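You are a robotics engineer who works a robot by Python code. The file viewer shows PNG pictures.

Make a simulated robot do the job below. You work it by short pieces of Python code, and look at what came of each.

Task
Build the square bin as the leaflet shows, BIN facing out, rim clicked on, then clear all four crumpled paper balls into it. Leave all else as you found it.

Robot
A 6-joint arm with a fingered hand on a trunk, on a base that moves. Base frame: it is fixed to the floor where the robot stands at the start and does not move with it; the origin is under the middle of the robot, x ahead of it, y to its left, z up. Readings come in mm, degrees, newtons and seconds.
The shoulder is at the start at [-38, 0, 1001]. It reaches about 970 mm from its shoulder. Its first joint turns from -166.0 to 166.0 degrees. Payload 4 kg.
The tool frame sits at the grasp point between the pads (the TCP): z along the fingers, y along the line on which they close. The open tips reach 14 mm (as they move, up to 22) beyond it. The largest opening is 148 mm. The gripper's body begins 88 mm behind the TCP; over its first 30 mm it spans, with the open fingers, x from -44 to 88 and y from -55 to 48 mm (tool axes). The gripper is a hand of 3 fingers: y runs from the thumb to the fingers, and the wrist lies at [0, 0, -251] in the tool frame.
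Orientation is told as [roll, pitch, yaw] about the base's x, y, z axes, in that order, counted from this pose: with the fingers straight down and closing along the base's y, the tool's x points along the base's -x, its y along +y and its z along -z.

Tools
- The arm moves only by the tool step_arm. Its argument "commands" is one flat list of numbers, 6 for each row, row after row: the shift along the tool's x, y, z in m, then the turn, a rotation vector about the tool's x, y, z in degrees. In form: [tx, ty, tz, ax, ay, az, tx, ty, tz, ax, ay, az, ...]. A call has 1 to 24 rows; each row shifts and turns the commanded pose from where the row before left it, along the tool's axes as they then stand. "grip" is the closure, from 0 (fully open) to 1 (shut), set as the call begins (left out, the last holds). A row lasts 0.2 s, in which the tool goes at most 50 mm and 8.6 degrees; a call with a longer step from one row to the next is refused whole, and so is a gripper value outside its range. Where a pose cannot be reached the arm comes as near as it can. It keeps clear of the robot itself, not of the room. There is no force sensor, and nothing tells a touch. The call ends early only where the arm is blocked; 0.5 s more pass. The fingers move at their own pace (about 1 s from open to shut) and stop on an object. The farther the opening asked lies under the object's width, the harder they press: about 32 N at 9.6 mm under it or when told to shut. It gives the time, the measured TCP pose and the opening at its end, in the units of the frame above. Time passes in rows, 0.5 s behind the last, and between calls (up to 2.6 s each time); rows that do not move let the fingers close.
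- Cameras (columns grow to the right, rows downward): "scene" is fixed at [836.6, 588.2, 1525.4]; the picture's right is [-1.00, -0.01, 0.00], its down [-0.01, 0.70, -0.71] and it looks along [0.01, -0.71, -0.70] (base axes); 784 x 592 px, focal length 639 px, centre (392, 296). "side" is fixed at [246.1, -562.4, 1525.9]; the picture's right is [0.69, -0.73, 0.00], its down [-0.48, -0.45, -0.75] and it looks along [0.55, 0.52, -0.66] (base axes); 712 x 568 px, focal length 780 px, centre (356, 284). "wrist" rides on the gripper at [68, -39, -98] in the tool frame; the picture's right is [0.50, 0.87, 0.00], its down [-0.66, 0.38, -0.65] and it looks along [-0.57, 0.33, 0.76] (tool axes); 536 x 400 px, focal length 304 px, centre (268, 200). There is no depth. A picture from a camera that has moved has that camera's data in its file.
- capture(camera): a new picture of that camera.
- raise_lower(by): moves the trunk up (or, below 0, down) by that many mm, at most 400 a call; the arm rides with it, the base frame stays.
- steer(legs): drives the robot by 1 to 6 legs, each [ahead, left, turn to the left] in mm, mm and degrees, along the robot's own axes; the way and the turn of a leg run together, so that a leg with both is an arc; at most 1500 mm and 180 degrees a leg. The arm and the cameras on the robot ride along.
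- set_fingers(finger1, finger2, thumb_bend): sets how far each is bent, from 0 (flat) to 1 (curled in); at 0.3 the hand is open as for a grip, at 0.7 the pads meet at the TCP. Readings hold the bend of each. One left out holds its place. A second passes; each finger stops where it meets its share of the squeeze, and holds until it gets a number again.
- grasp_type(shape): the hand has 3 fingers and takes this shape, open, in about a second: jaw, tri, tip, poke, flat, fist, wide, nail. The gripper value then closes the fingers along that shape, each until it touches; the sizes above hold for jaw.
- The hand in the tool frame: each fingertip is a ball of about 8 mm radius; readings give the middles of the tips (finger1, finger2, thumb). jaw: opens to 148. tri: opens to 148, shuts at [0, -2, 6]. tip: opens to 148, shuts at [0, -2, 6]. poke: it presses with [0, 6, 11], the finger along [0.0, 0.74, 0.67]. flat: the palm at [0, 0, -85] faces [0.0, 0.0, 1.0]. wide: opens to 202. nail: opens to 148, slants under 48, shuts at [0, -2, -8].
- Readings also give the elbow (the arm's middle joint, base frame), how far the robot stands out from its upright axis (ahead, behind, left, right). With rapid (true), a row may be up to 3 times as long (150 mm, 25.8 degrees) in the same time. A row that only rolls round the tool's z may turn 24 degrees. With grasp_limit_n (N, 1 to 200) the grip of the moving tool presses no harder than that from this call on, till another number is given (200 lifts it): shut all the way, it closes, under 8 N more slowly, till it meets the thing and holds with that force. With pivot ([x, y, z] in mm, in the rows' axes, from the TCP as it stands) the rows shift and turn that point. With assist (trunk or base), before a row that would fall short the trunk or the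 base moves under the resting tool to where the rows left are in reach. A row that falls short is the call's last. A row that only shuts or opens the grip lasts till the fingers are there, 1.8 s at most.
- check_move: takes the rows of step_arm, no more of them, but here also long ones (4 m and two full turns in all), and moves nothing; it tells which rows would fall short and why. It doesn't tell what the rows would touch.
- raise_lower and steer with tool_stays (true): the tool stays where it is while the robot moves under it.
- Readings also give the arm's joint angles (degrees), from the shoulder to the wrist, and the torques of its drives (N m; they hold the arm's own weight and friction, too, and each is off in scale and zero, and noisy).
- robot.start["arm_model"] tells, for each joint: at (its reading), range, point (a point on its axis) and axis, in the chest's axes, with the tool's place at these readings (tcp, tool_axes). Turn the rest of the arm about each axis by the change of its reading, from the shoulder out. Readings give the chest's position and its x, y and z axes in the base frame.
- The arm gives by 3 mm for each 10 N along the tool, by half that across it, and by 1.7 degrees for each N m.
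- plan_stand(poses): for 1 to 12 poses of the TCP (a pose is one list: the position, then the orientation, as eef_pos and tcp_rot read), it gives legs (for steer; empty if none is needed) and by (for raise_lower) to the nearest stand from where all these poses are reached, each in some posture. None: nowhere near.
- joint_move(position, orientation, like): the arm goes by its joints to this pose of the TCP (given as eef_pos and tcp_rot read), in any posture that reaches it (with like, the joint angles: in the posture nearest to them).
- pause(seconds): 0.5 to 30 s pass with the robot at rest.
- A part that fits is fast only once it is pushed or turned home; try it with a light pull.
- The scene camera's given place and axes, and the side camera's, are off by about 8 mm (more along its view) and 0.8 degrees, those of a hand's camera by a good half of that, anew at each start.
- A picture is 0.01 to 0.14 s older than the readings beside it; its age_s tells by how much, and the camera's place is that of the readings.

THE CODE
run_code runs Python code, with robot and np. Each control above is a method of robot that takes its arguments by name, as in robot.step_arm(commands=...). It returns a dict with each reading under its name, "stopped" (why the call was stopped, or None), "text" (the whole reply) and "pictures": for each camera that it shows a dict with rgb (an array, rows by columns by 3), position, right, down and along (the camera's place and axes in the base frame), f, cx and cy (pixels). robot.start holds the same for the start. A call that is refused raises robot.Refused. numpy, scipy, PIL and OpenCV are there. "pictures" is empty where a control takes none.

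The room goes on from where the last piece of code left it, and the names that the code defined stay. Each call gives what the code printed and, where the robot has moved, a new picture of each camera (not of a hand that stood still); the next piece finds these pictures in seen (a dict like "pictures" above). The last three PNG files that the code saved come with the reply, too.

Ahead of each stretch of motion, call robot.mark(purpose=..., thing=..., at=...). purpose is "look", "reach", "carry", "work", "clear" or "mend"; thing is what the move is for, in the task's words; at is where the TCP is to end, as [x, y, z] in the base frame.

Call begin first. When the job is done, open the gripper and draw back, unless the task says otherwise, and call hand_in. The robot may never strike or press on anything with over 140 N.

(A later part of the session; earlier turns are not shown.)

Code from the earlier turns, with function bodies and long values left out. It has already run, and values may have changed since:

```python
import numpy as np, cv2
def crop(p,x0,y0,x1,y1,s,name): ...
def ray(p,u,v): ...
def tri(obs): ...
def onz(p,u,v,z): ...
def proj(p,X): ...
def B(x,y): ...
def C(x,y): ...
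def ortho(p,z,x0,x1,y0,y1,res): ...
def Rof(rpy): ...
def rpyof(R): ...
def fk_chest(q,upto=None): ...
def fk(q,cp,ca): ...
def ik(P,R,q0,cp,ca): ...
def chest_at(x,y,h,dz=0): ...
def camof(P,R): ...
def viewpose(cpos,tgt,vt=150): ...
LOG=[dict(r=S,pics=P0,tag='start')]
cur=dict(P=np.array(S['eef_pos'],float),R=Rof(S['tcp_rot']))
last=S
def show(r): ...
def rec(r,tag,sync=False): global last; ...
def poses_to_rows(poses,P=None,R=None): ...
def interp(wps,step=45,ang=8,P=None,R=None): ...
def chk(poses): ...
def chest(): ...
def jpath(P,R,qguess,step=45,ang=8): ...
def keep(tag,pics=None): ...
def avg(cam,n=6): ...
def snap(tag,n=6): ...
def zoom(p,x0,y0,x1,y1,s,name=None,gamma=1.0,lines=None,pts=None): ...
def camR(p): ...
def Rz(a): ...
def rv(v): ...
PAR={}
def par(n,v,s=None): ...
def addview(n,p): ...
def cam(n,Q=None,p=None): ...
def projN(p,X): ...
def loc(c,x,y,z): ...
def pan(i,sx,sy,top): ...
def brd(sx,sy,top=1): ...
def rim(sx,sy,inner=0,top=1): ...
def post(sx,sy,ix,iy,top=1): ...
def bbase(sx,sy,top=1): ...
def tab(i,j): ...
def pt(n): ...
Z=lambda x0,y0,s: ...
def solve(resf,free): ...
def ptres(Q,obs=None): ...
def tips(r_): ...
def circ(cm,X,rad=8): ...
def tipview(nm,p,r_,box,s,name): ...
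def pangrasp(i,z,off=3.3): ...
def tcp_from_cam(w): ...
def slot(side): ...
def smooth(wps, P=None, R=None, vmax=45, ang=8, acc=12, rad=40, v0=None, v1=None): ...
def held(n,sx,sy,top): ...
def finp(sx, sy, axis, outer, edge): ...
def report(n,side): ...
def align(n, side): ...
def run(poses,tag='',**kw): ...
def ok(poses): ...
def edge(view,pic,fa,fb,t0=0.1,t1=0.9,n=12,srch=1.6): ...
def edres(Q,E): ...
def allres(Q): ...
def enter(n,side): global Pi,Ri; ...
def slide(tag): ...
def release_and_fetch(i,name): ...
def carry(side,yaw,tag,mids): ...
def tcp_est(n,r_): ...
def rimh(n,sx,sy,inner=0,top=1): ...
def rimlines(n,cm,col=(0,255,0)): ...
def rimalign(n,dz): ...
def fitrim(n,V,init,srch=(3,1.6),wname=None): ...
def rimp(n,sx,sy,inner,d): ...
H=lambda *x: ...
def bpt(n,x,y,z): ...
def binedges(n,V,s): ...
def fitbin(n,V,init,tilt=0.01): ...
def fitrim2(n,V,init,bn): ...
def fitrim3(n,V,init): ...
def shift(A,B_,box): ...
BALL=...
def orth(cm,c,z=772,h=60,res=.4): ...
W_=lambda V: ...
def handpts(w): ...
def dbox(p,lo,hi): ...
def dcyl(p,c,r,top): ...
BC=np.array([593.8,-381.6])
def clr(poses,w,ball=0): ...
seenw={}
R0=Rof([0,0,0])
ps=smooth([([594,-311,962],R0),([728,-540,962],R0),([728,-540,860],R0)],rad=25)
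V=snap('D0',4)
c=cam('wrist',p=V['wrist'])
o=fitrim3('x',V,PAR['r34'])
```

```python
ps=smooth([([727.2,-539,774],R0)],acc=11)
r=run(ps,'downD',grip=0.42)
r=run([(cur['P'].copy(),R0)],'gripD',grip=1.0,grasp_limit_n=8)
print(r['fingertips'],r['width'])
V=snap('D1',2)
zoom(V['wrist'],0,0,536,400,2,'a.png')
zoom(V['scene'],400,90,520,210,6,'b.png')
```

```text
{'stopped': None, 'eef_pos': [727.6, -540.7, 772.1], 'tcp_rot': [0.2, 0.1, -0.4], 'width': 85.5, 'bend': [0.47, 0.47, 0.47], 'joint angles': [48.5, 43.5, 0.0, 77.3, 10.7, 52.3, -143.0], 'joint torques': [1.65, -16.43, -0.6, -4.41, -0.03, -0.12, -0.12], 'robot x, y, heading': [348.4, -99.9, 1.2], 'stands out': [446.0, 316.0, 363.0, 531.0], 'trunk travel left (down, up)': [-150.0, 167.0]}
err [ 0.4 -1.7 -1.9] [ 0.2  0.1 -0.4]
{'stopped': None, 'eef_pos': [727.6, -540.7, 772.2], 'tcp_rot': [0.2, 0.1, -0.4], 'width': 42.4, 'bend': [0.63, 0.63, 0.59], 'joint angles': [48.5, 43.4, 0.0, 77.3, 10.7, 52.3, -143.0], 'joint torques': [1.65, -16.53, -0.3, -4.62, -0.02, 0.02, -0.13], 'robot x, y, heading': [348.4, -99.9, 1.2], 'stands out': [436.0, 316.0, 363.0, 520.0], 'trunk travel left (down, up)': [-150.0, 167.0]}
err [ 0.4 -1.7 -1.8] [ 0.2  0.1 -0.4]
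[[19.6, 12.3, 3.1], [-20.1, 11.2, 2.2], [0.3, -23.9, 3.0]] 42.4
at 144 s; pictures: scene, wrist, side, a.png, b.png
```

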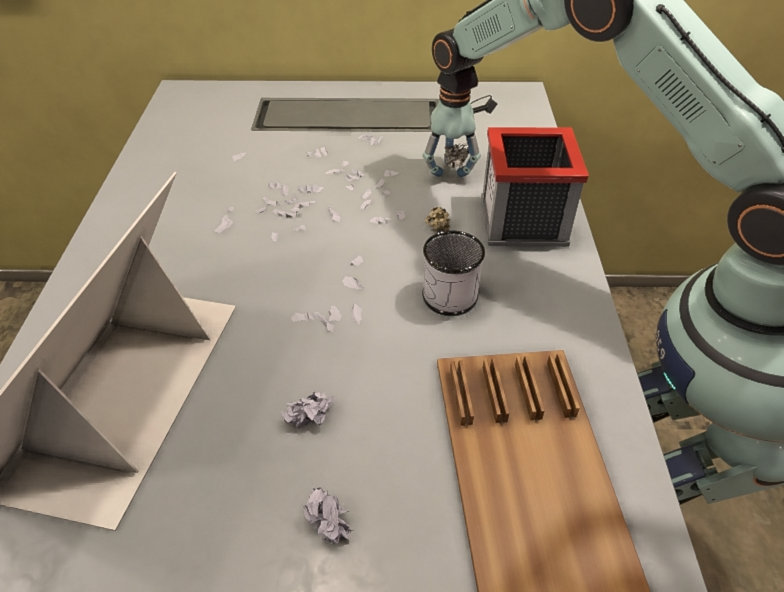

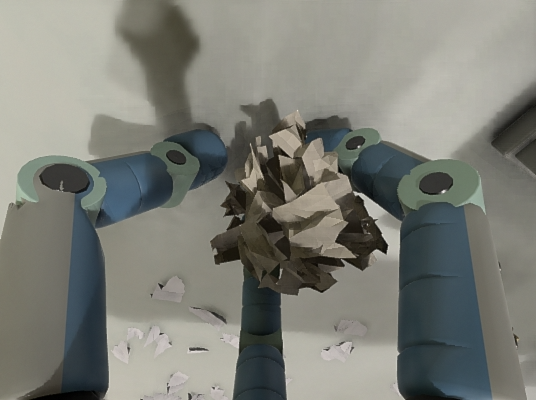

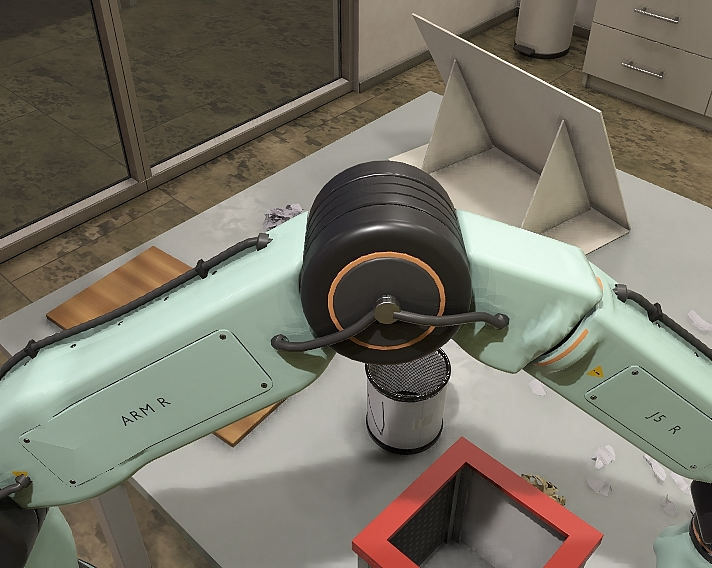

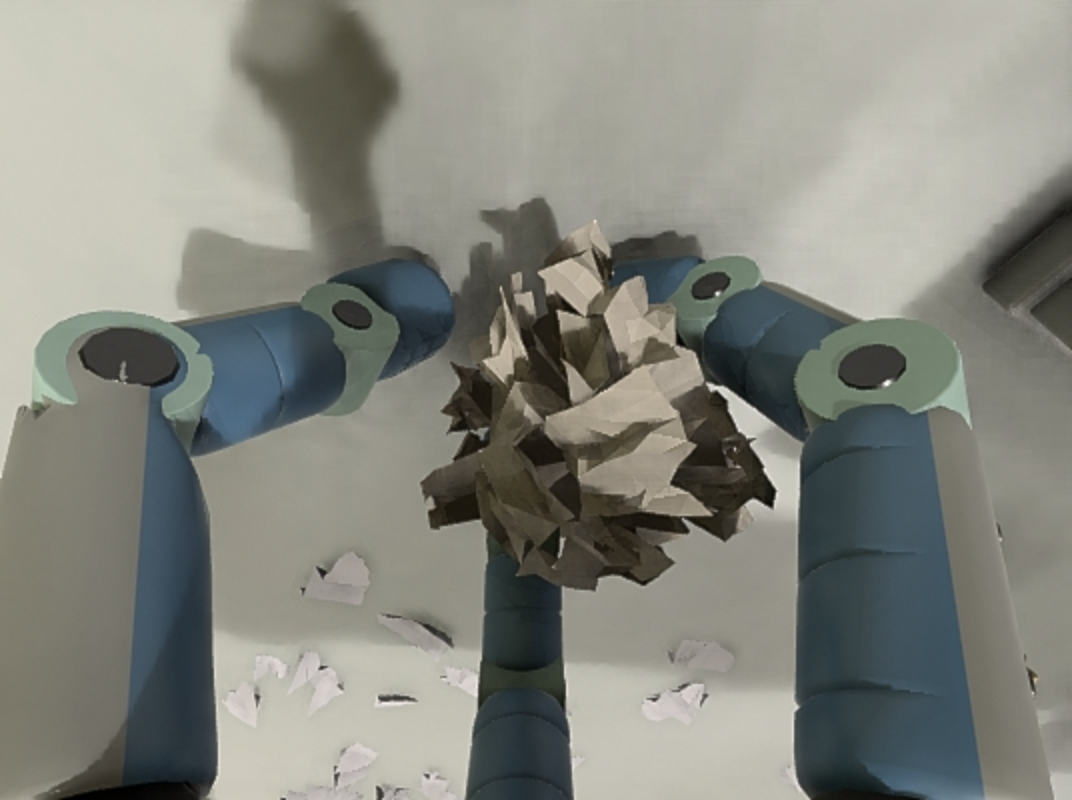

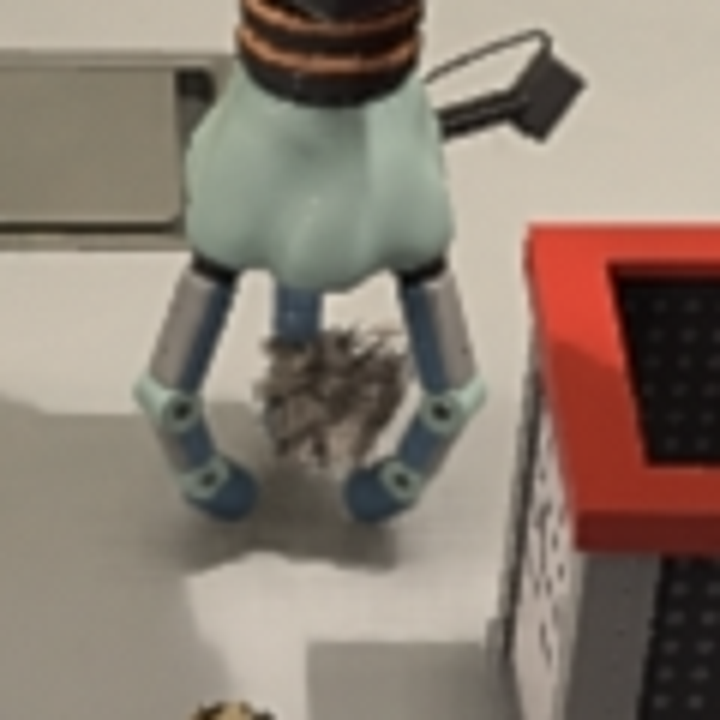

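```python
print(r['text'])
V=snap('D2',2)
zoom(V['wrist'],0,0,536,400,2,'a.png')
zoom(V['scene'],400,90,520,210,6,'b.png')
if r['pictures']: zoom(r['pictures']['wrist'],0,0,536,400,2,'c.png')
q=robot.capture(camera='wrist');print(q['text'])
```

```text
time: 144.3
eef_pos: [727.6, -540.7, 772.2]
tcp_rot: [0.2, 0.1, -0.4]
width: 42.4
shape: jaw
bend: [0.63, 0.63, 0.59]
fingertips: [[19.6, 12.3, 3.1], [-20.1, 11.2, 2.2], [0.3, -23.9, 3.0]]
joint angles: [48.5, 43.4, 0.0, 77.3, 10.7, 52.3, -143.0]
joint torques: [1.65, -16.53, -0.3, -4.62, -0.02, 0.02, -0.13]
elbow: [547.1, -305.6, 1204.0]
joints allow a turn about the tool's z of: [310.0, -30.0]
trunk travel left (down, up): [-150.0, 167.0]
robot x, y, heading: [348.4, -99.9, 1.2]
stands out: [436.0, 316.0, 363.0, 520.0]
chest position: [278.5, -100.4, 1006.5]
chest axes: [[0.9804, 0.0207, -0.196], [-0.0211, 0.9998, 0.0], [0.196, 0.0041, 0.9806]]
taken
at 144 s; pictures: a.png, b.png
```

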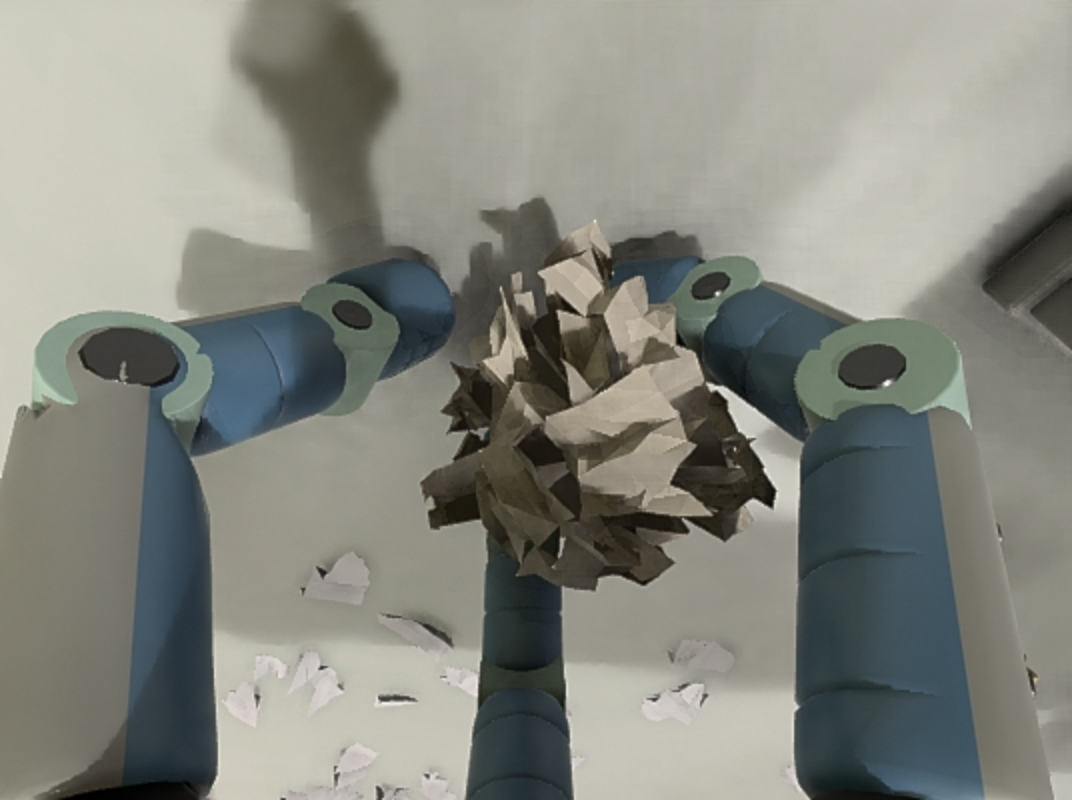

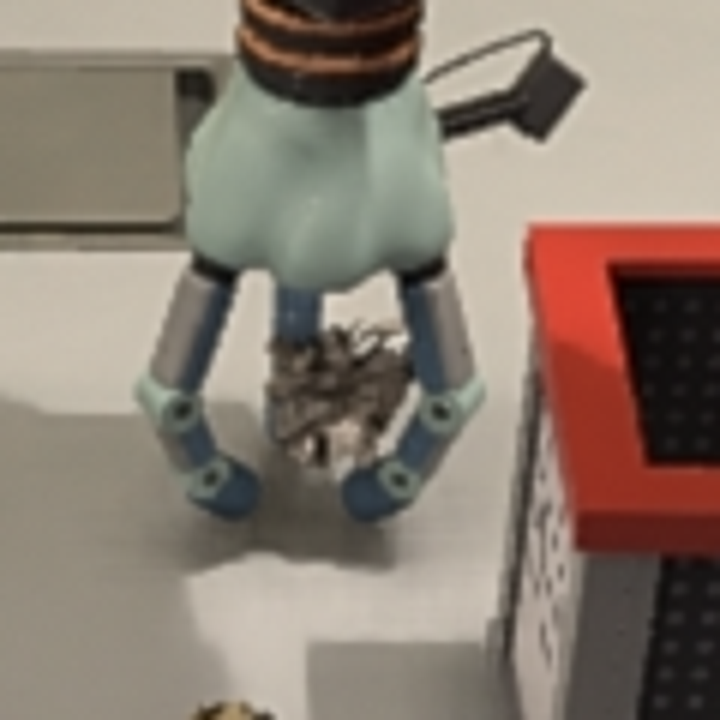

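```python
r=robot.pause(seconds=0.5);rec(r,'pauseD');print(r['time'],r['fingertips'],r['width'])
V=snap('D3',2)
zoom(V['wrist'],0,0,536,400,2,'a.png')
zoom(V['scene'],400,90,520,210,6,'b.png')
```

```text
{'stopped': None, 'eef_pos': [727.7, -540.7, 772.2], 'tcp_rot': [0.2, 0.1, -0.4], 'width': 27.0, 'bend': [0.63, 0.63, 0.62], 'joint angles': [48.5, 43.4, 0.0, 77.3, 10.7, 52.3, -143.0], 'joint torques': [1.55, -16.72, -0.11, -4.49, -0.08, 0.04, -0.06], 'robot x, y, heading': [348.4, -99.9, 1.2], 'stands out': [431.0, 316.0, 363.0, 516.0], 'trunk travel left (down, up)': [-150.0, 167.0]}
144.9 [[18.8, 11.2, 6.3], [-18.0, 10.2, 5.5], [-0.1, -21.9, 5.4]] 27.0
at 145 s; pictures: scene, wrist, side, a.png, b.png
```

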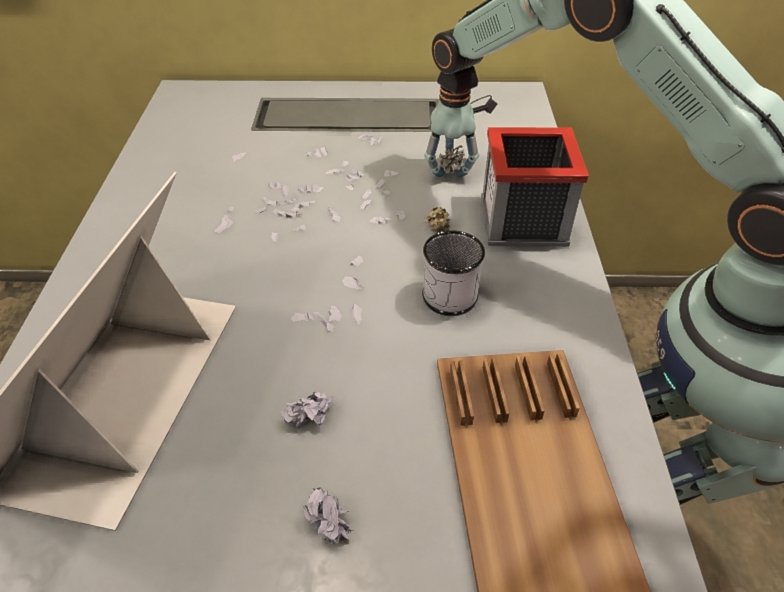

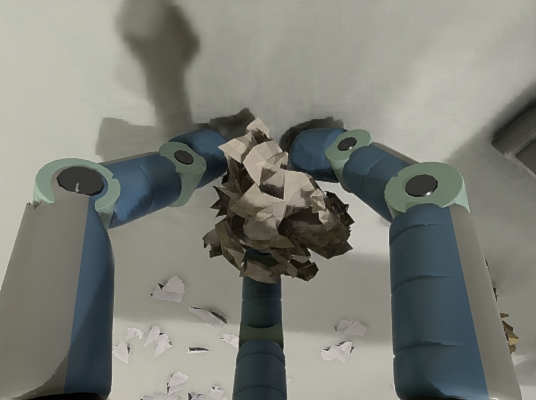

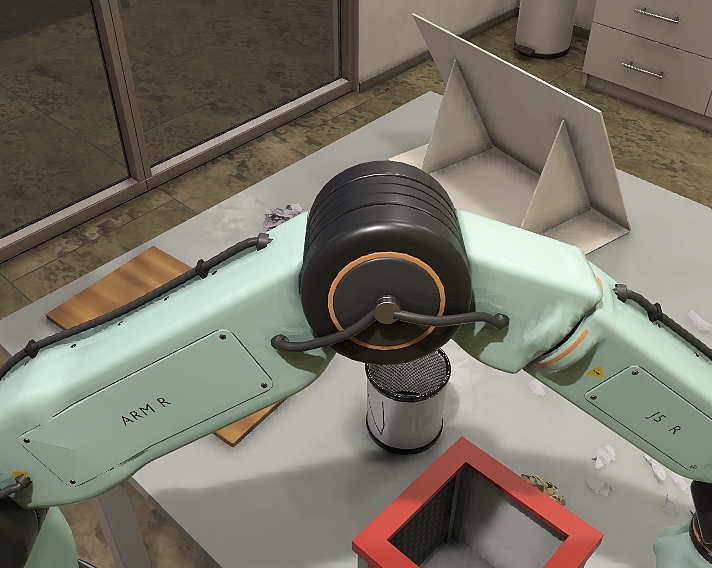

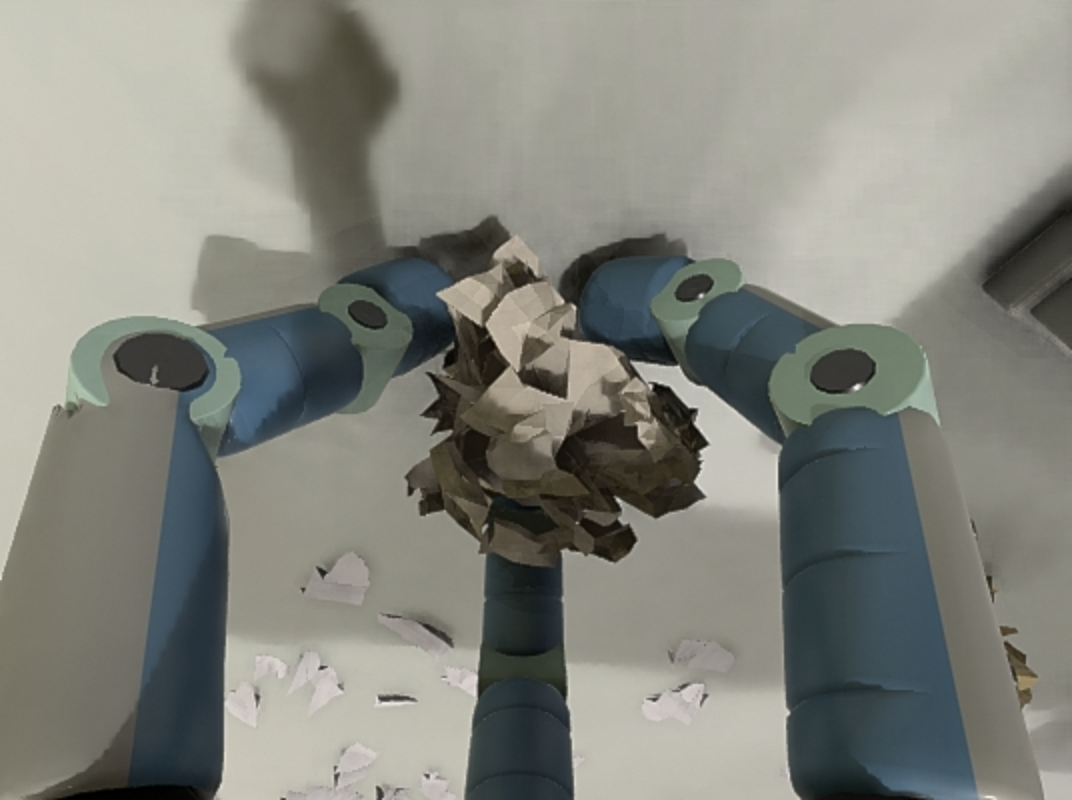

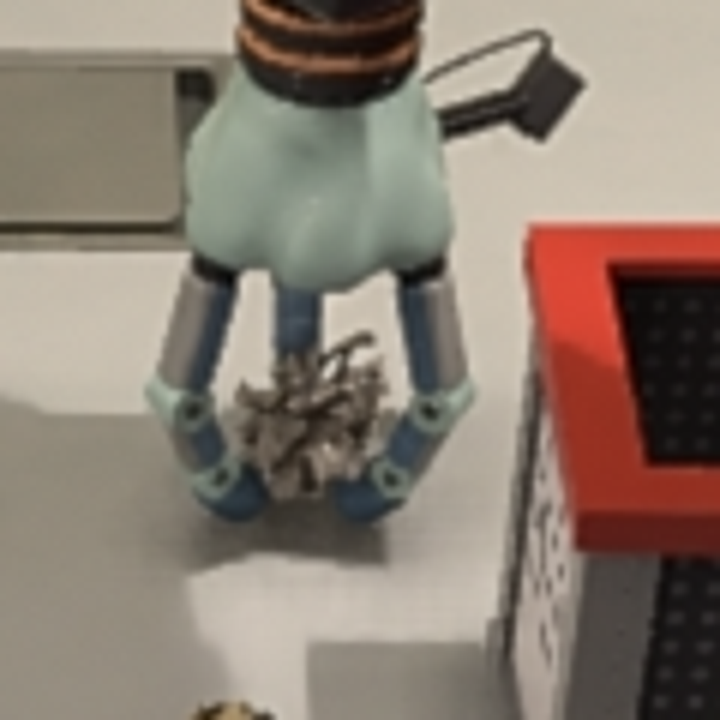

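```python
Rb=Rof([0,0,-30])
BX,BY=593.3,-381.2
ps=smooth([([727.2,-539,956],R0),([BX,BY,956],Rb),([BX,BY,921],Rb)],rad=30,acc=10,vmax=42)
print(len(ps),clr(ps,25)['bin'],clr(ps[-1:],70)['bin'])
assert min(clr(ps,25)['bin'])>8
robot.mark(purpose='carry',thing='crumpled paper ball',at=[BX,BY,921.])
r=run(ps,'carryD',grip=0.86)
print(r['fingertips'])
```

```text
14 [43, 43, 43, 43, 43, 50, 61, 51, 30, 27, 27, 32, 30, 21, 14] [30, 0]
{'stopped': None, 'eef_pos': [593.6, -383.0, 916.7], 'tcp_rot': [0.1, 0.3, -30.2], 'width': 20.6, 'bend': [0.66, 0.66, 0.64], 'joint angles': [50.2, 4.1, 0.0, 118.1, 11.0, 51.2, -115.2], 'joint torques': [0.19, -8.83, -0.37, -4.24, -0.11, -0.05, -0.01], 'robot x, y, heading': [348.4, -99.9, 1.2], 'stands out': [301.0, 316.0, 363.0, 349.0], 'trunk travel left (down, up)': [-150.0, 167.0]}
err [ 0.3 -1.8 -4.3] [ 0.24  0.21 -0.2 ]
[[13.3, 7.8, 5.1], [-14.2, 7.9, 5.2], [0.3, -16.5, 4.5]]
at 148 s; pictures: scene, wrist, side
```

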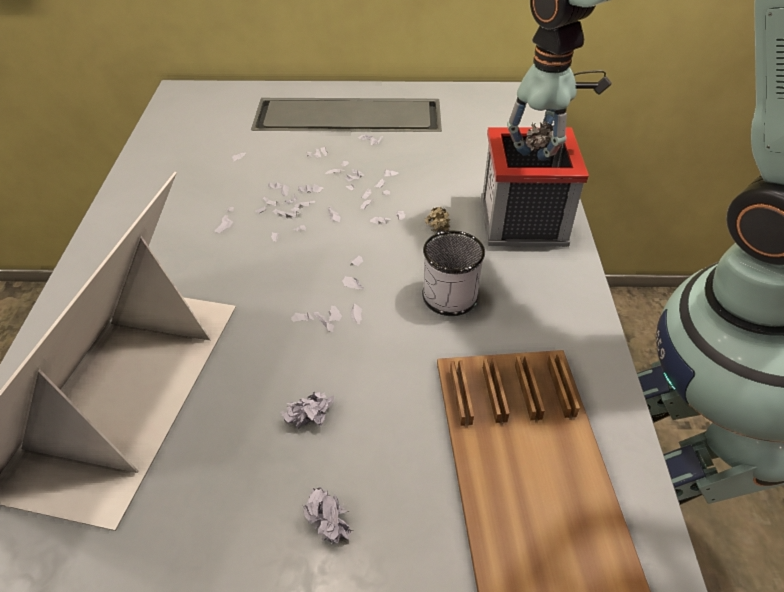

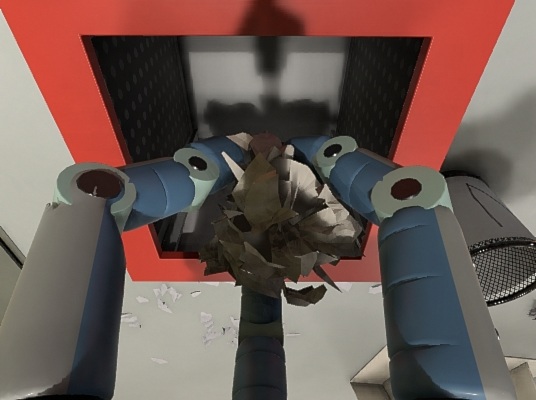

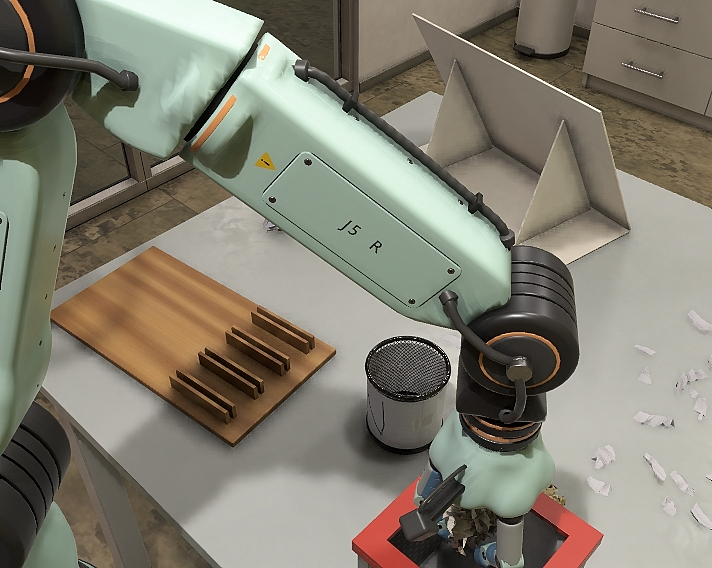

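```python
print(clr([(cur['P'],cur['R'])],60)['bin'])
robot.mark(purpose='clear',thing='crumpled paper ball',at=[BX,BY,923.])
r=run([(cur['P']+[0,0,2],cur['R'])],'dropD',grip=0.59)
V=snap('D4',2)
zoom(V['wrist'],100,0,440,300,3,'a.png',gamma=0.7)
```

```text
[3, 3]
{'stopped': None, 'eef_pos': [592.8, -382.9, 920.8], 'tcp_rot': [0.1, 0.2, -30.2], 'width': 57.2, 'bend': [0.55, 0.55, 0.54], 'joint angles': [50.3, 3.9, 0.0, 117.8, 11.0, 51.7, -115.3], 'joint torques': [-0.08, -8.37, -0.09, -3.85, -0.05, -0.16, -0.14], 'robot x, y, heading': [348.4, -99.9, 1.2], 'stands out': [314.0, 316.0, 363.0, 359.0], 'trunk travel left (down, up)': [-150.0, 167.0]}
err [-0.5 -1.7 -2.2] [ 0.19  0.12 -0.2 ]
at 149 s; pictures: scene, wrist, side, a.png
```

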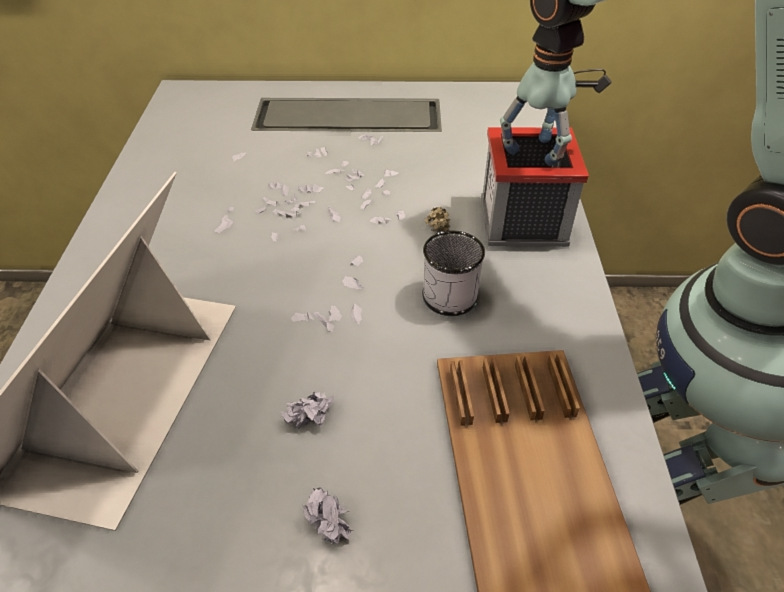

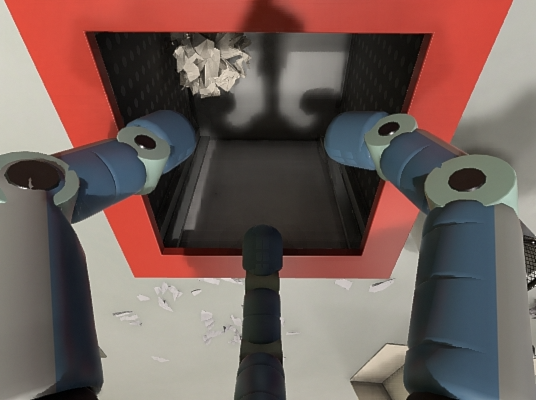

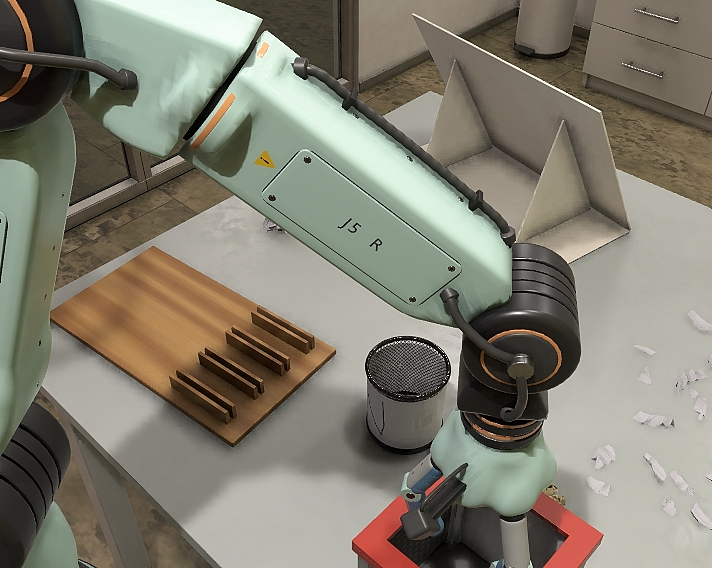

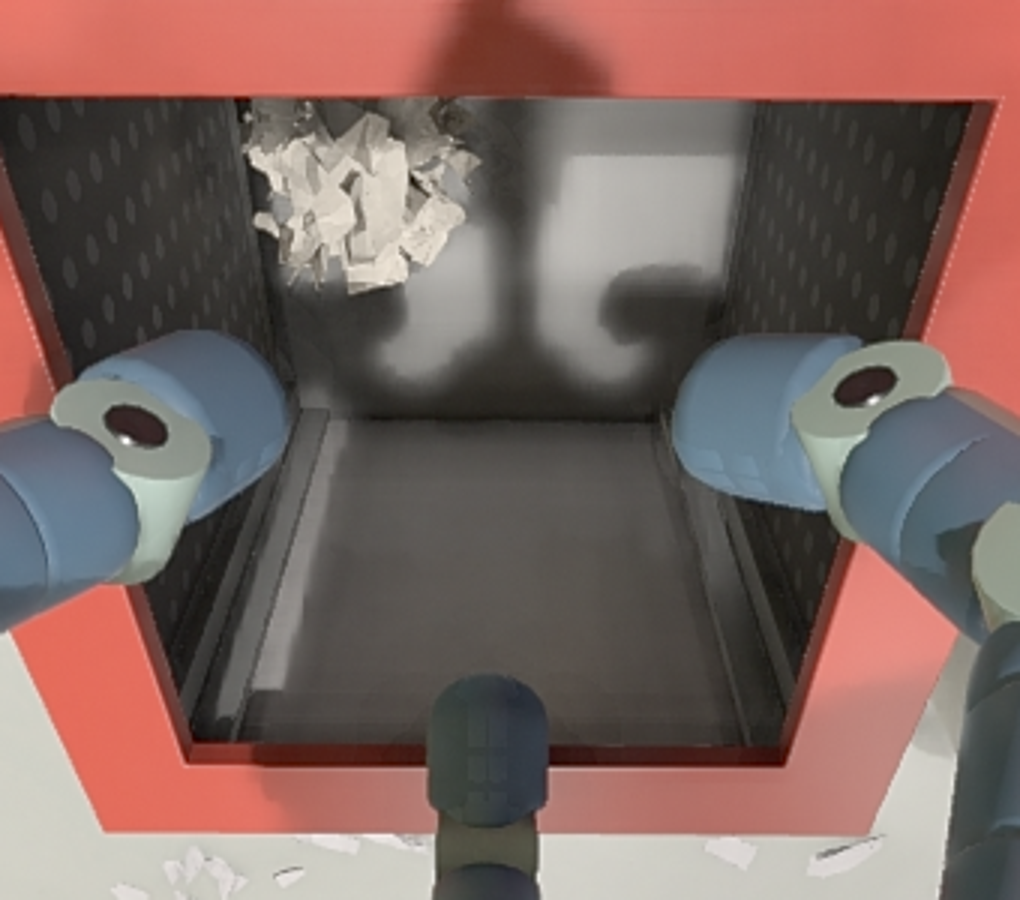

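```python
Ra=Rof([0,0,-50])
ps=smooth([([BX,BY,960],Rb),([660,-300,960],Rof([0,0,-33])),([963,71,905],Ra),([963,71,860],Ra)],rad=35,acc=14,vmax=48)
cl=clr(ps,100);print(len(ps),cl)
assert min(cl['bin'][2:])>15 and min(cl['cup'])>25
robot.mark(purpose='reach',thing='crumpled paper ball',at=[963.,71.,776.])
r=run(ps,'toA',grip=0.3)
V=snap('A0',3)
c=cam('wrist',p=V['wrist'])
zoom(V['wrist'],0,0,536,400,2,'a.png',pts=[proj(c,BALL['A'][0]),proj(c,BALL['B'][0])])
zoom(V['scene'],250,360,390,560,5,'b.png')
```

```text
17 {'bin': [-5, 8, 23, 32, 41, 28, 26, 50, 85, 123, 164, 208, 252, 297, 343, 370, 377, 377], 'cup': [178, 183, 180, 159, 124, 92, 68, 60, 55, 50, 45, 50, 75, 110, 147, 168, 169, 167], 'leaf': [448, 448, 438, 411, 372, 335, 300, 268, 239, 210, 182, 153, 125, 97, 69, 51, 47, 47]}
{'stopped': None, 'eef_pos': [965.9, 67.4, 854.4], 'tcp_rot': [-0.3, 0.1, -50.3], 'width': 103.5, 'bend': [0.42, 0.42, 0.42], 'joint angles': [-13.7, 46.7, 0.0, 48.8, -2.8, 73.8, -24.3], 'joint torques': [-0.65, -19.04, -0.61, -4.9, 0.12, -0.03, -0.13], 'robot x, y, heading': [348.4, -99.9, 1.2], 'stands out': [702.0, 316.0, 363.0, 260.0], 'trunk travel left (down, up)': [-150.0, 167.0]}
err [ 2.9 -3.6 -5.6] [-0.12  0.29 -0.3 ]
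at 153 s; pictures: scene, wrist, side, a.png, b.png
```

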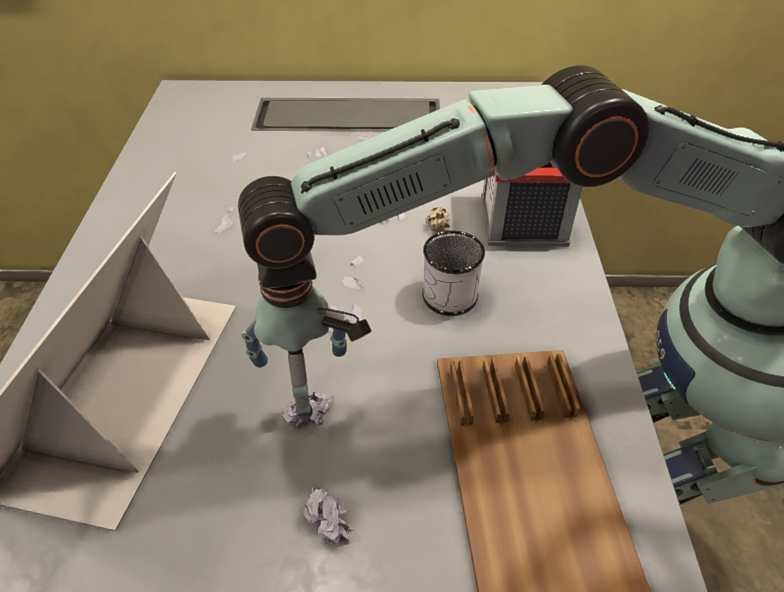

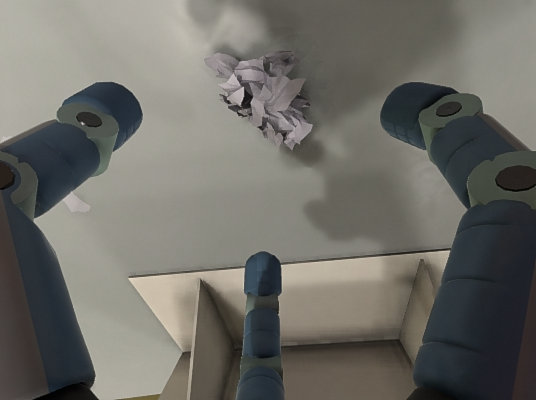

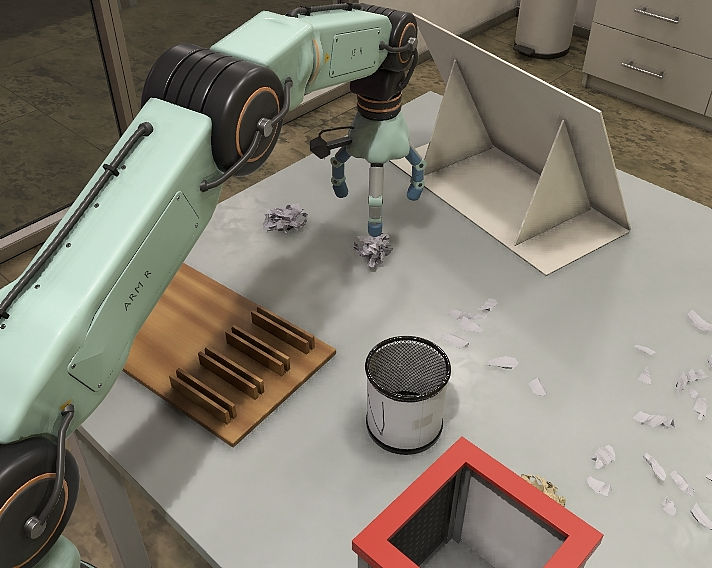

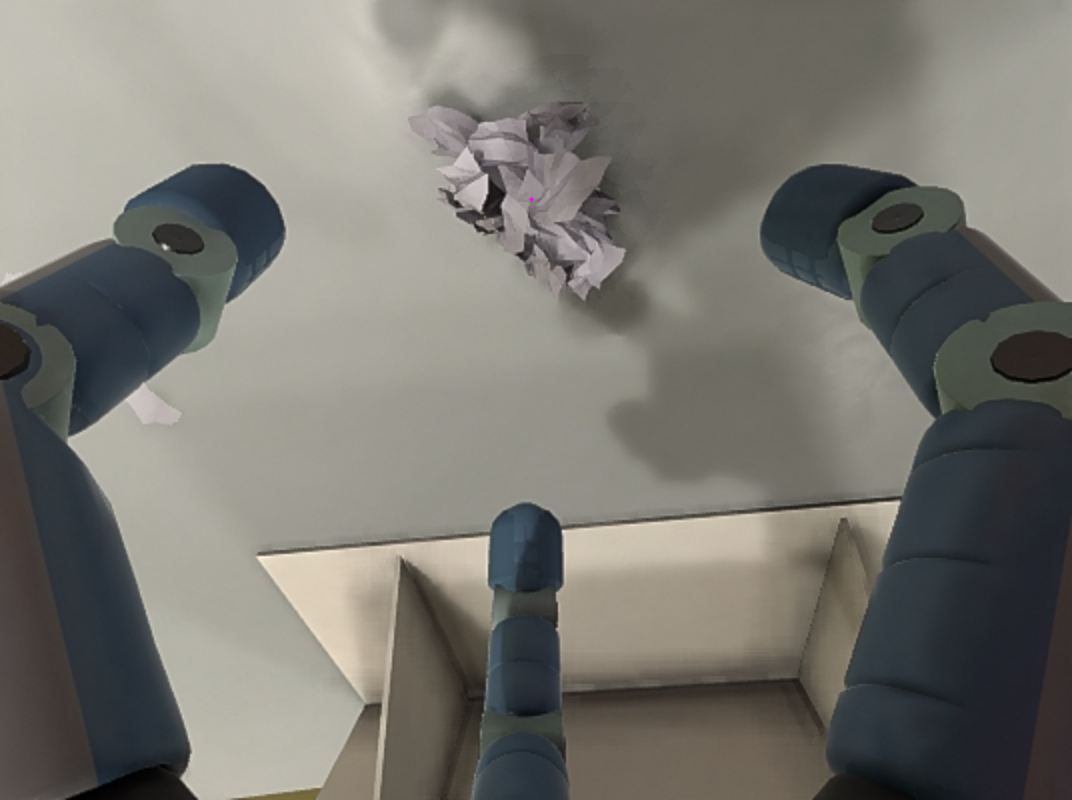

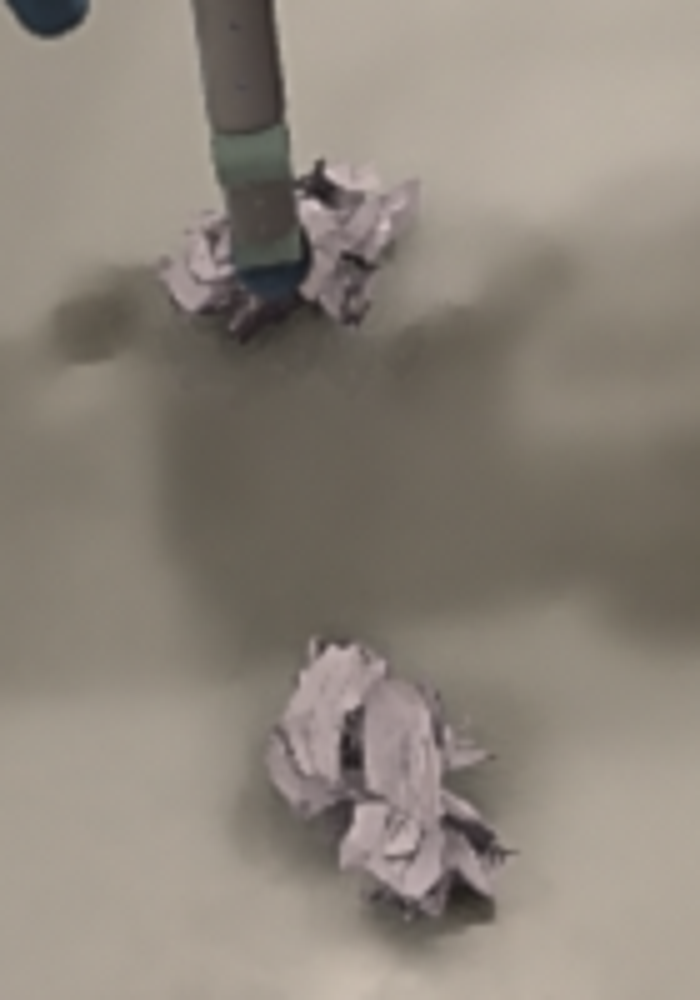

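```python
ol=np.array([(410,120),(437,105),(500,117),(585,102),(611,158),(618,208),(625,255),(585,298),(555,293),(520,255),(480,232),(440,197),(440,160)])/2
Pz=np.array([onz(c,u,v,768) for u,v in ol]);print(Pz[:,:2].round(0))
def pinfo(Pz):
    xy=Pz[:,:2].astype(np.float32);M=cv2.moments(cv2.convexHull(xy));ce=np.array([M['m10'],M['m01']])/M['m00']
    an=0.5*np.degrees(np.arctan2(2*M['mu11'],M['mu20']-M['mu02']));d=np.array([np.cos(np.radians(an)),np.sin(np.radians(an))]);n=np.array([-d[1],d[0]])
    print('centre',ce.round(1),'axis',round(an),'len',np.ptp(xy@d).round(),'wid',np.ptp(xy@n).round());return ce,an
ce,an=pinfo(Pz)
print(tri([(cam('scene'),308,410),(cam('side'),373,250),(c,265,96)]))
# tips as seen by the fixed cameras against the readings
T=tips(last);print(T.round(1))
zoom(V['side'],320,150,440,280,7,'a.png',pts=[proj(cam('side'),t) for t in T])
zoom(V['scene'],230,310,370,440,6,'b.png',pts=[proj(cam('scene'),t) for t in T])
```

```text
[[ 929.   45.]
 [ 928.   55.]
 [ 937.   70.]
 [ 942.   95.]
 [ 960.   98.]
 [ 976.   95.]
 [ 992.   93.]
 [1003.   76.]
 [ 998.   66.]
 [ 980.   60.]
 [ 968.   51.]
 [ 953.   44.]
 [ 942.   49.]]
centre [962.7  71.7] axis 24 len 80.0 wid 51.0
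(array([962.7,  70.9, 766.5]), [2.3, 1.4, 1.2])
[[ 956.   125.6  848.3]
 [1021.4   46.2  848.1]
 [ 920.2   29.3  848.8]]
at 153 s; pictures: a.png, b.png
```

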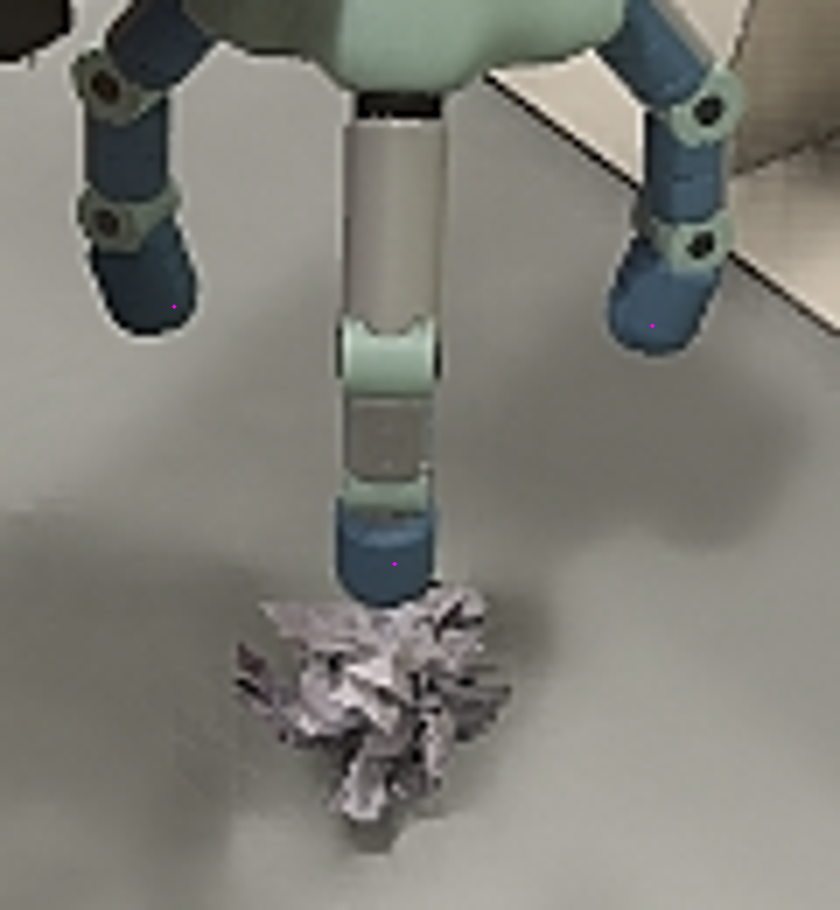

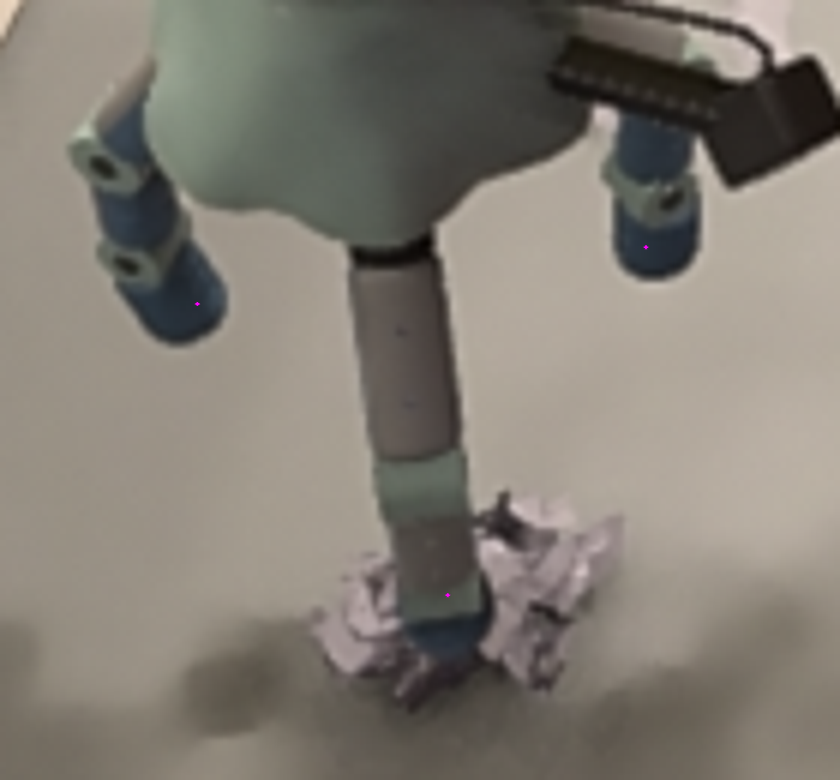

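```python
Ra=Rof([0,0,-38])
ps=smooth([([960.5,74,776],Ra)],acc=11)
r=run(ps,'downA',grip=0.37)
print(tips(r).round(1))
assert 768.5<r['eef_pos'][2]<774.5
r=run([(cur['P'].copy(),Ra)],'gripA',grip=1.0,grasp_limit_n=3)
print(r['time'],r['fingertips'],r['width'])
V=snap('A1',2)
zoom(V['wrist'],0,0,536,400,2,'a.png')
zoom(V['side'],320,170,440,290,6,'b.png')
```

```text
{'stopped': None, 'eef_pos': [961.8, 71.5, 774.0], 'tcp_rot': [0.0, -0.3, -38.1], 'width': 93.0, 'bend': [0.45, 0.45, 0.45], 'joint angles': [-13.8, 51.1, 0.0, 54.2, -3.3, 63.6, -35.7], 'joint torques': [-1.0, -18.23, -0.03, -5.13, 0.03, 0.11, -0.09], 'robot x, y, heading': [348.4, -99.9, 1.2], 'stands out': [700.0, 316.0, 363.0, 260.0], 'trunk travel left (down, up)': [-150.0, 167.0]}
err [ 1.3 -2.5 -2. ] [-0.18 -0.24 -0.1 ]
[[ 942.1  121.8  768. ]
 [1015.7   63.3  767.9]
 [ 928.9   29.2  768. ]]
{'stopped': None, 'eef_pos': [961.9, 71.5, 774.1], 'tcp_rot': [0.0, -0.3, -38.1], 'width': 54.6, 'bend': [0.53, 0.54, 0.56], 'joint angles': [-13.8, 51.1, 0.0, 54.2, -3.3, 63.6, -35.7], 'joint torques': [-1.02, -18.47, -0.05, -4.71, 0.07, 0.1, -0.12], 'robot x, y, heading': [348.4, -99.9, 1.2], 'stands out': [692.0, 316.0, 363.0, 260.0], 'trunk travel left (down, up)': [-150.0, 167.0]}
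err [ 1.4 -2.5 -1.9] [-0.18 -0.24 -0.1 ]
155.8 [[33.7, 19.7, 5.2], [-31.5, 18.0, 6.2], [-0.2, -34.6, 6.7]] 54.6
at 156 s; pictures: scene, wrist, side, a.png, b.png
```

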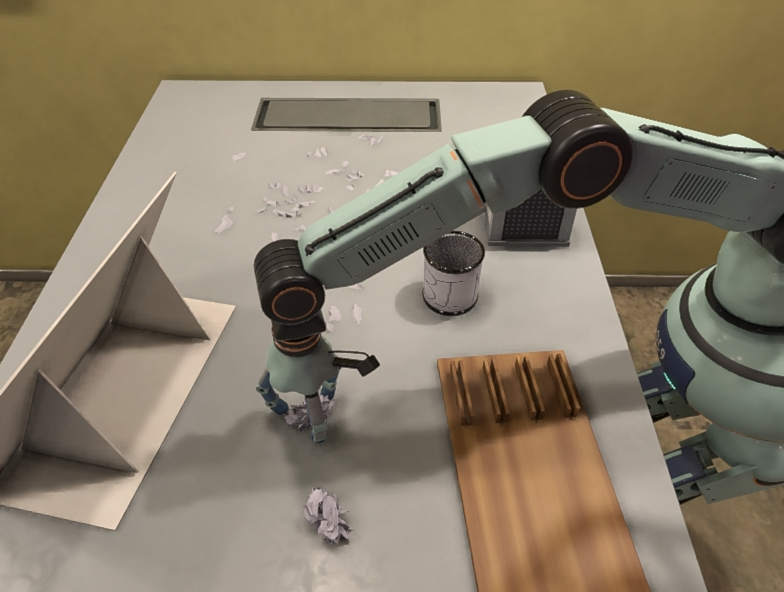

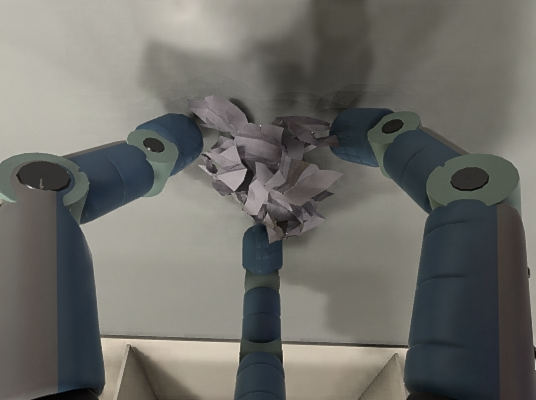

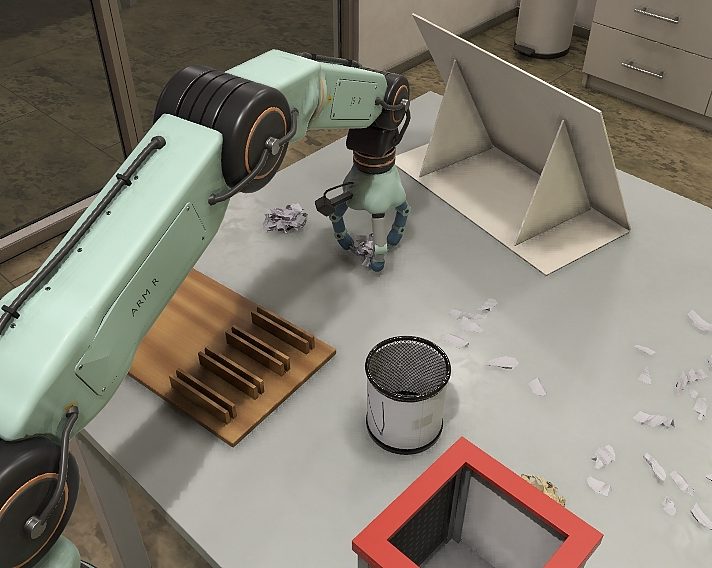

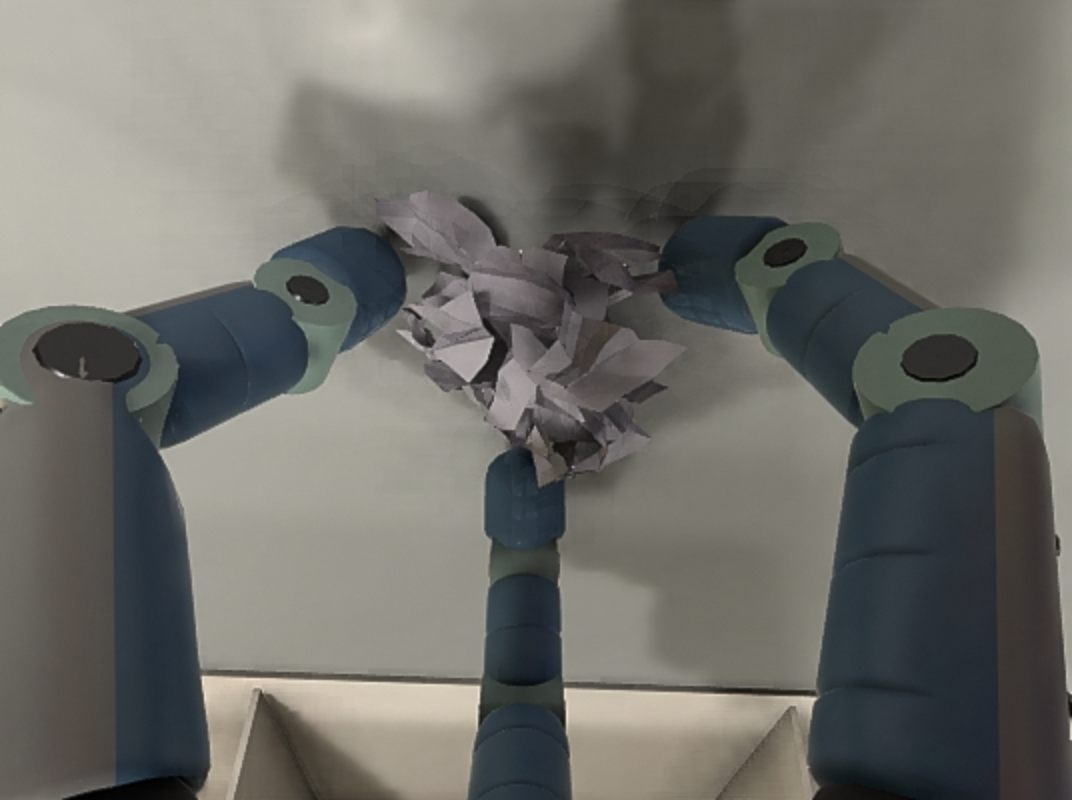

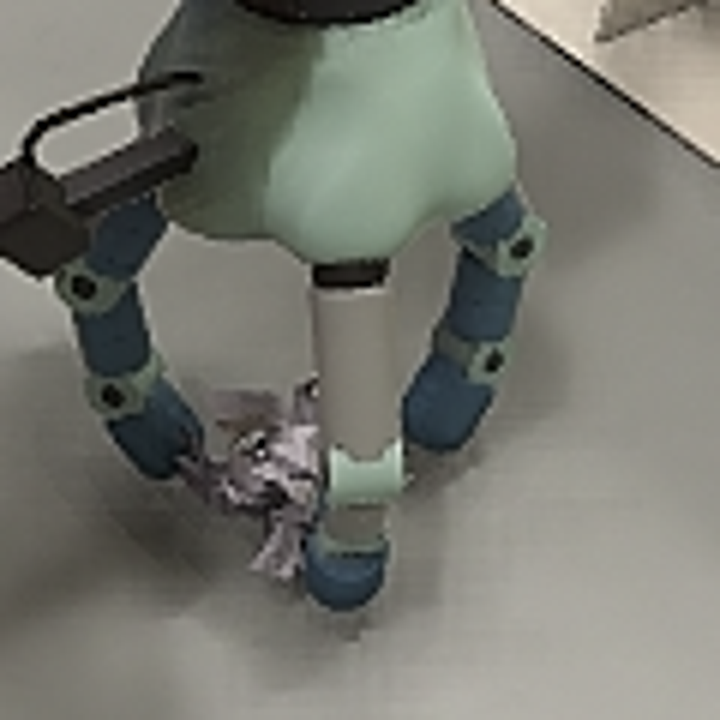

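```python
robot.mark(purpose='carry',thing='crumpled paper ball',at=[BX,BY,923.])
ps=smooth([([958,71,835],Ra)],acc=8)
r=run(ps,'liftA')
print(r['time'],r['fingertips'],r['width'])
V=snap('A2',2)
zoom(V['wrist'],0,0,536,400,2,'a.png')
zoom(V['side'],320,150,440,280,6,'b.png')
```

```text
{'stopped': None, 'eef_pos': [959.5, 69.4, 831.5], 'tcp_rot': [-0.2, 0.0, -38.1], 'width': 53.5, 'bend': [0.54, 0.56, 0.56], 'joint angles': [-13.9, 46.6, 0.0, 53.1, -3.0, 69.5, -36.0], 'joint torques': [-1.08, -18.04, -0.11, -5.53, -0.09, 0.15, -0.08], 'robot x, y, heading': [348.4, -99.9, 1.2], 'stands out': [689.0, 316.0, 363.0, 260.0], 'trunk travel left (down, up)': [-150.0, 167.0]}
err [ 1.5 -1.6 -3.5] [-0.16  0.12 -0.1 ]
157.2 [[31.0, 18.1, 5.9], [-29.4, 17.0, 6.3], [0.2, -33.8, 5.5]] 53.5
at 157 s; pictures: scene, wrist, side, a.png, b.png
```

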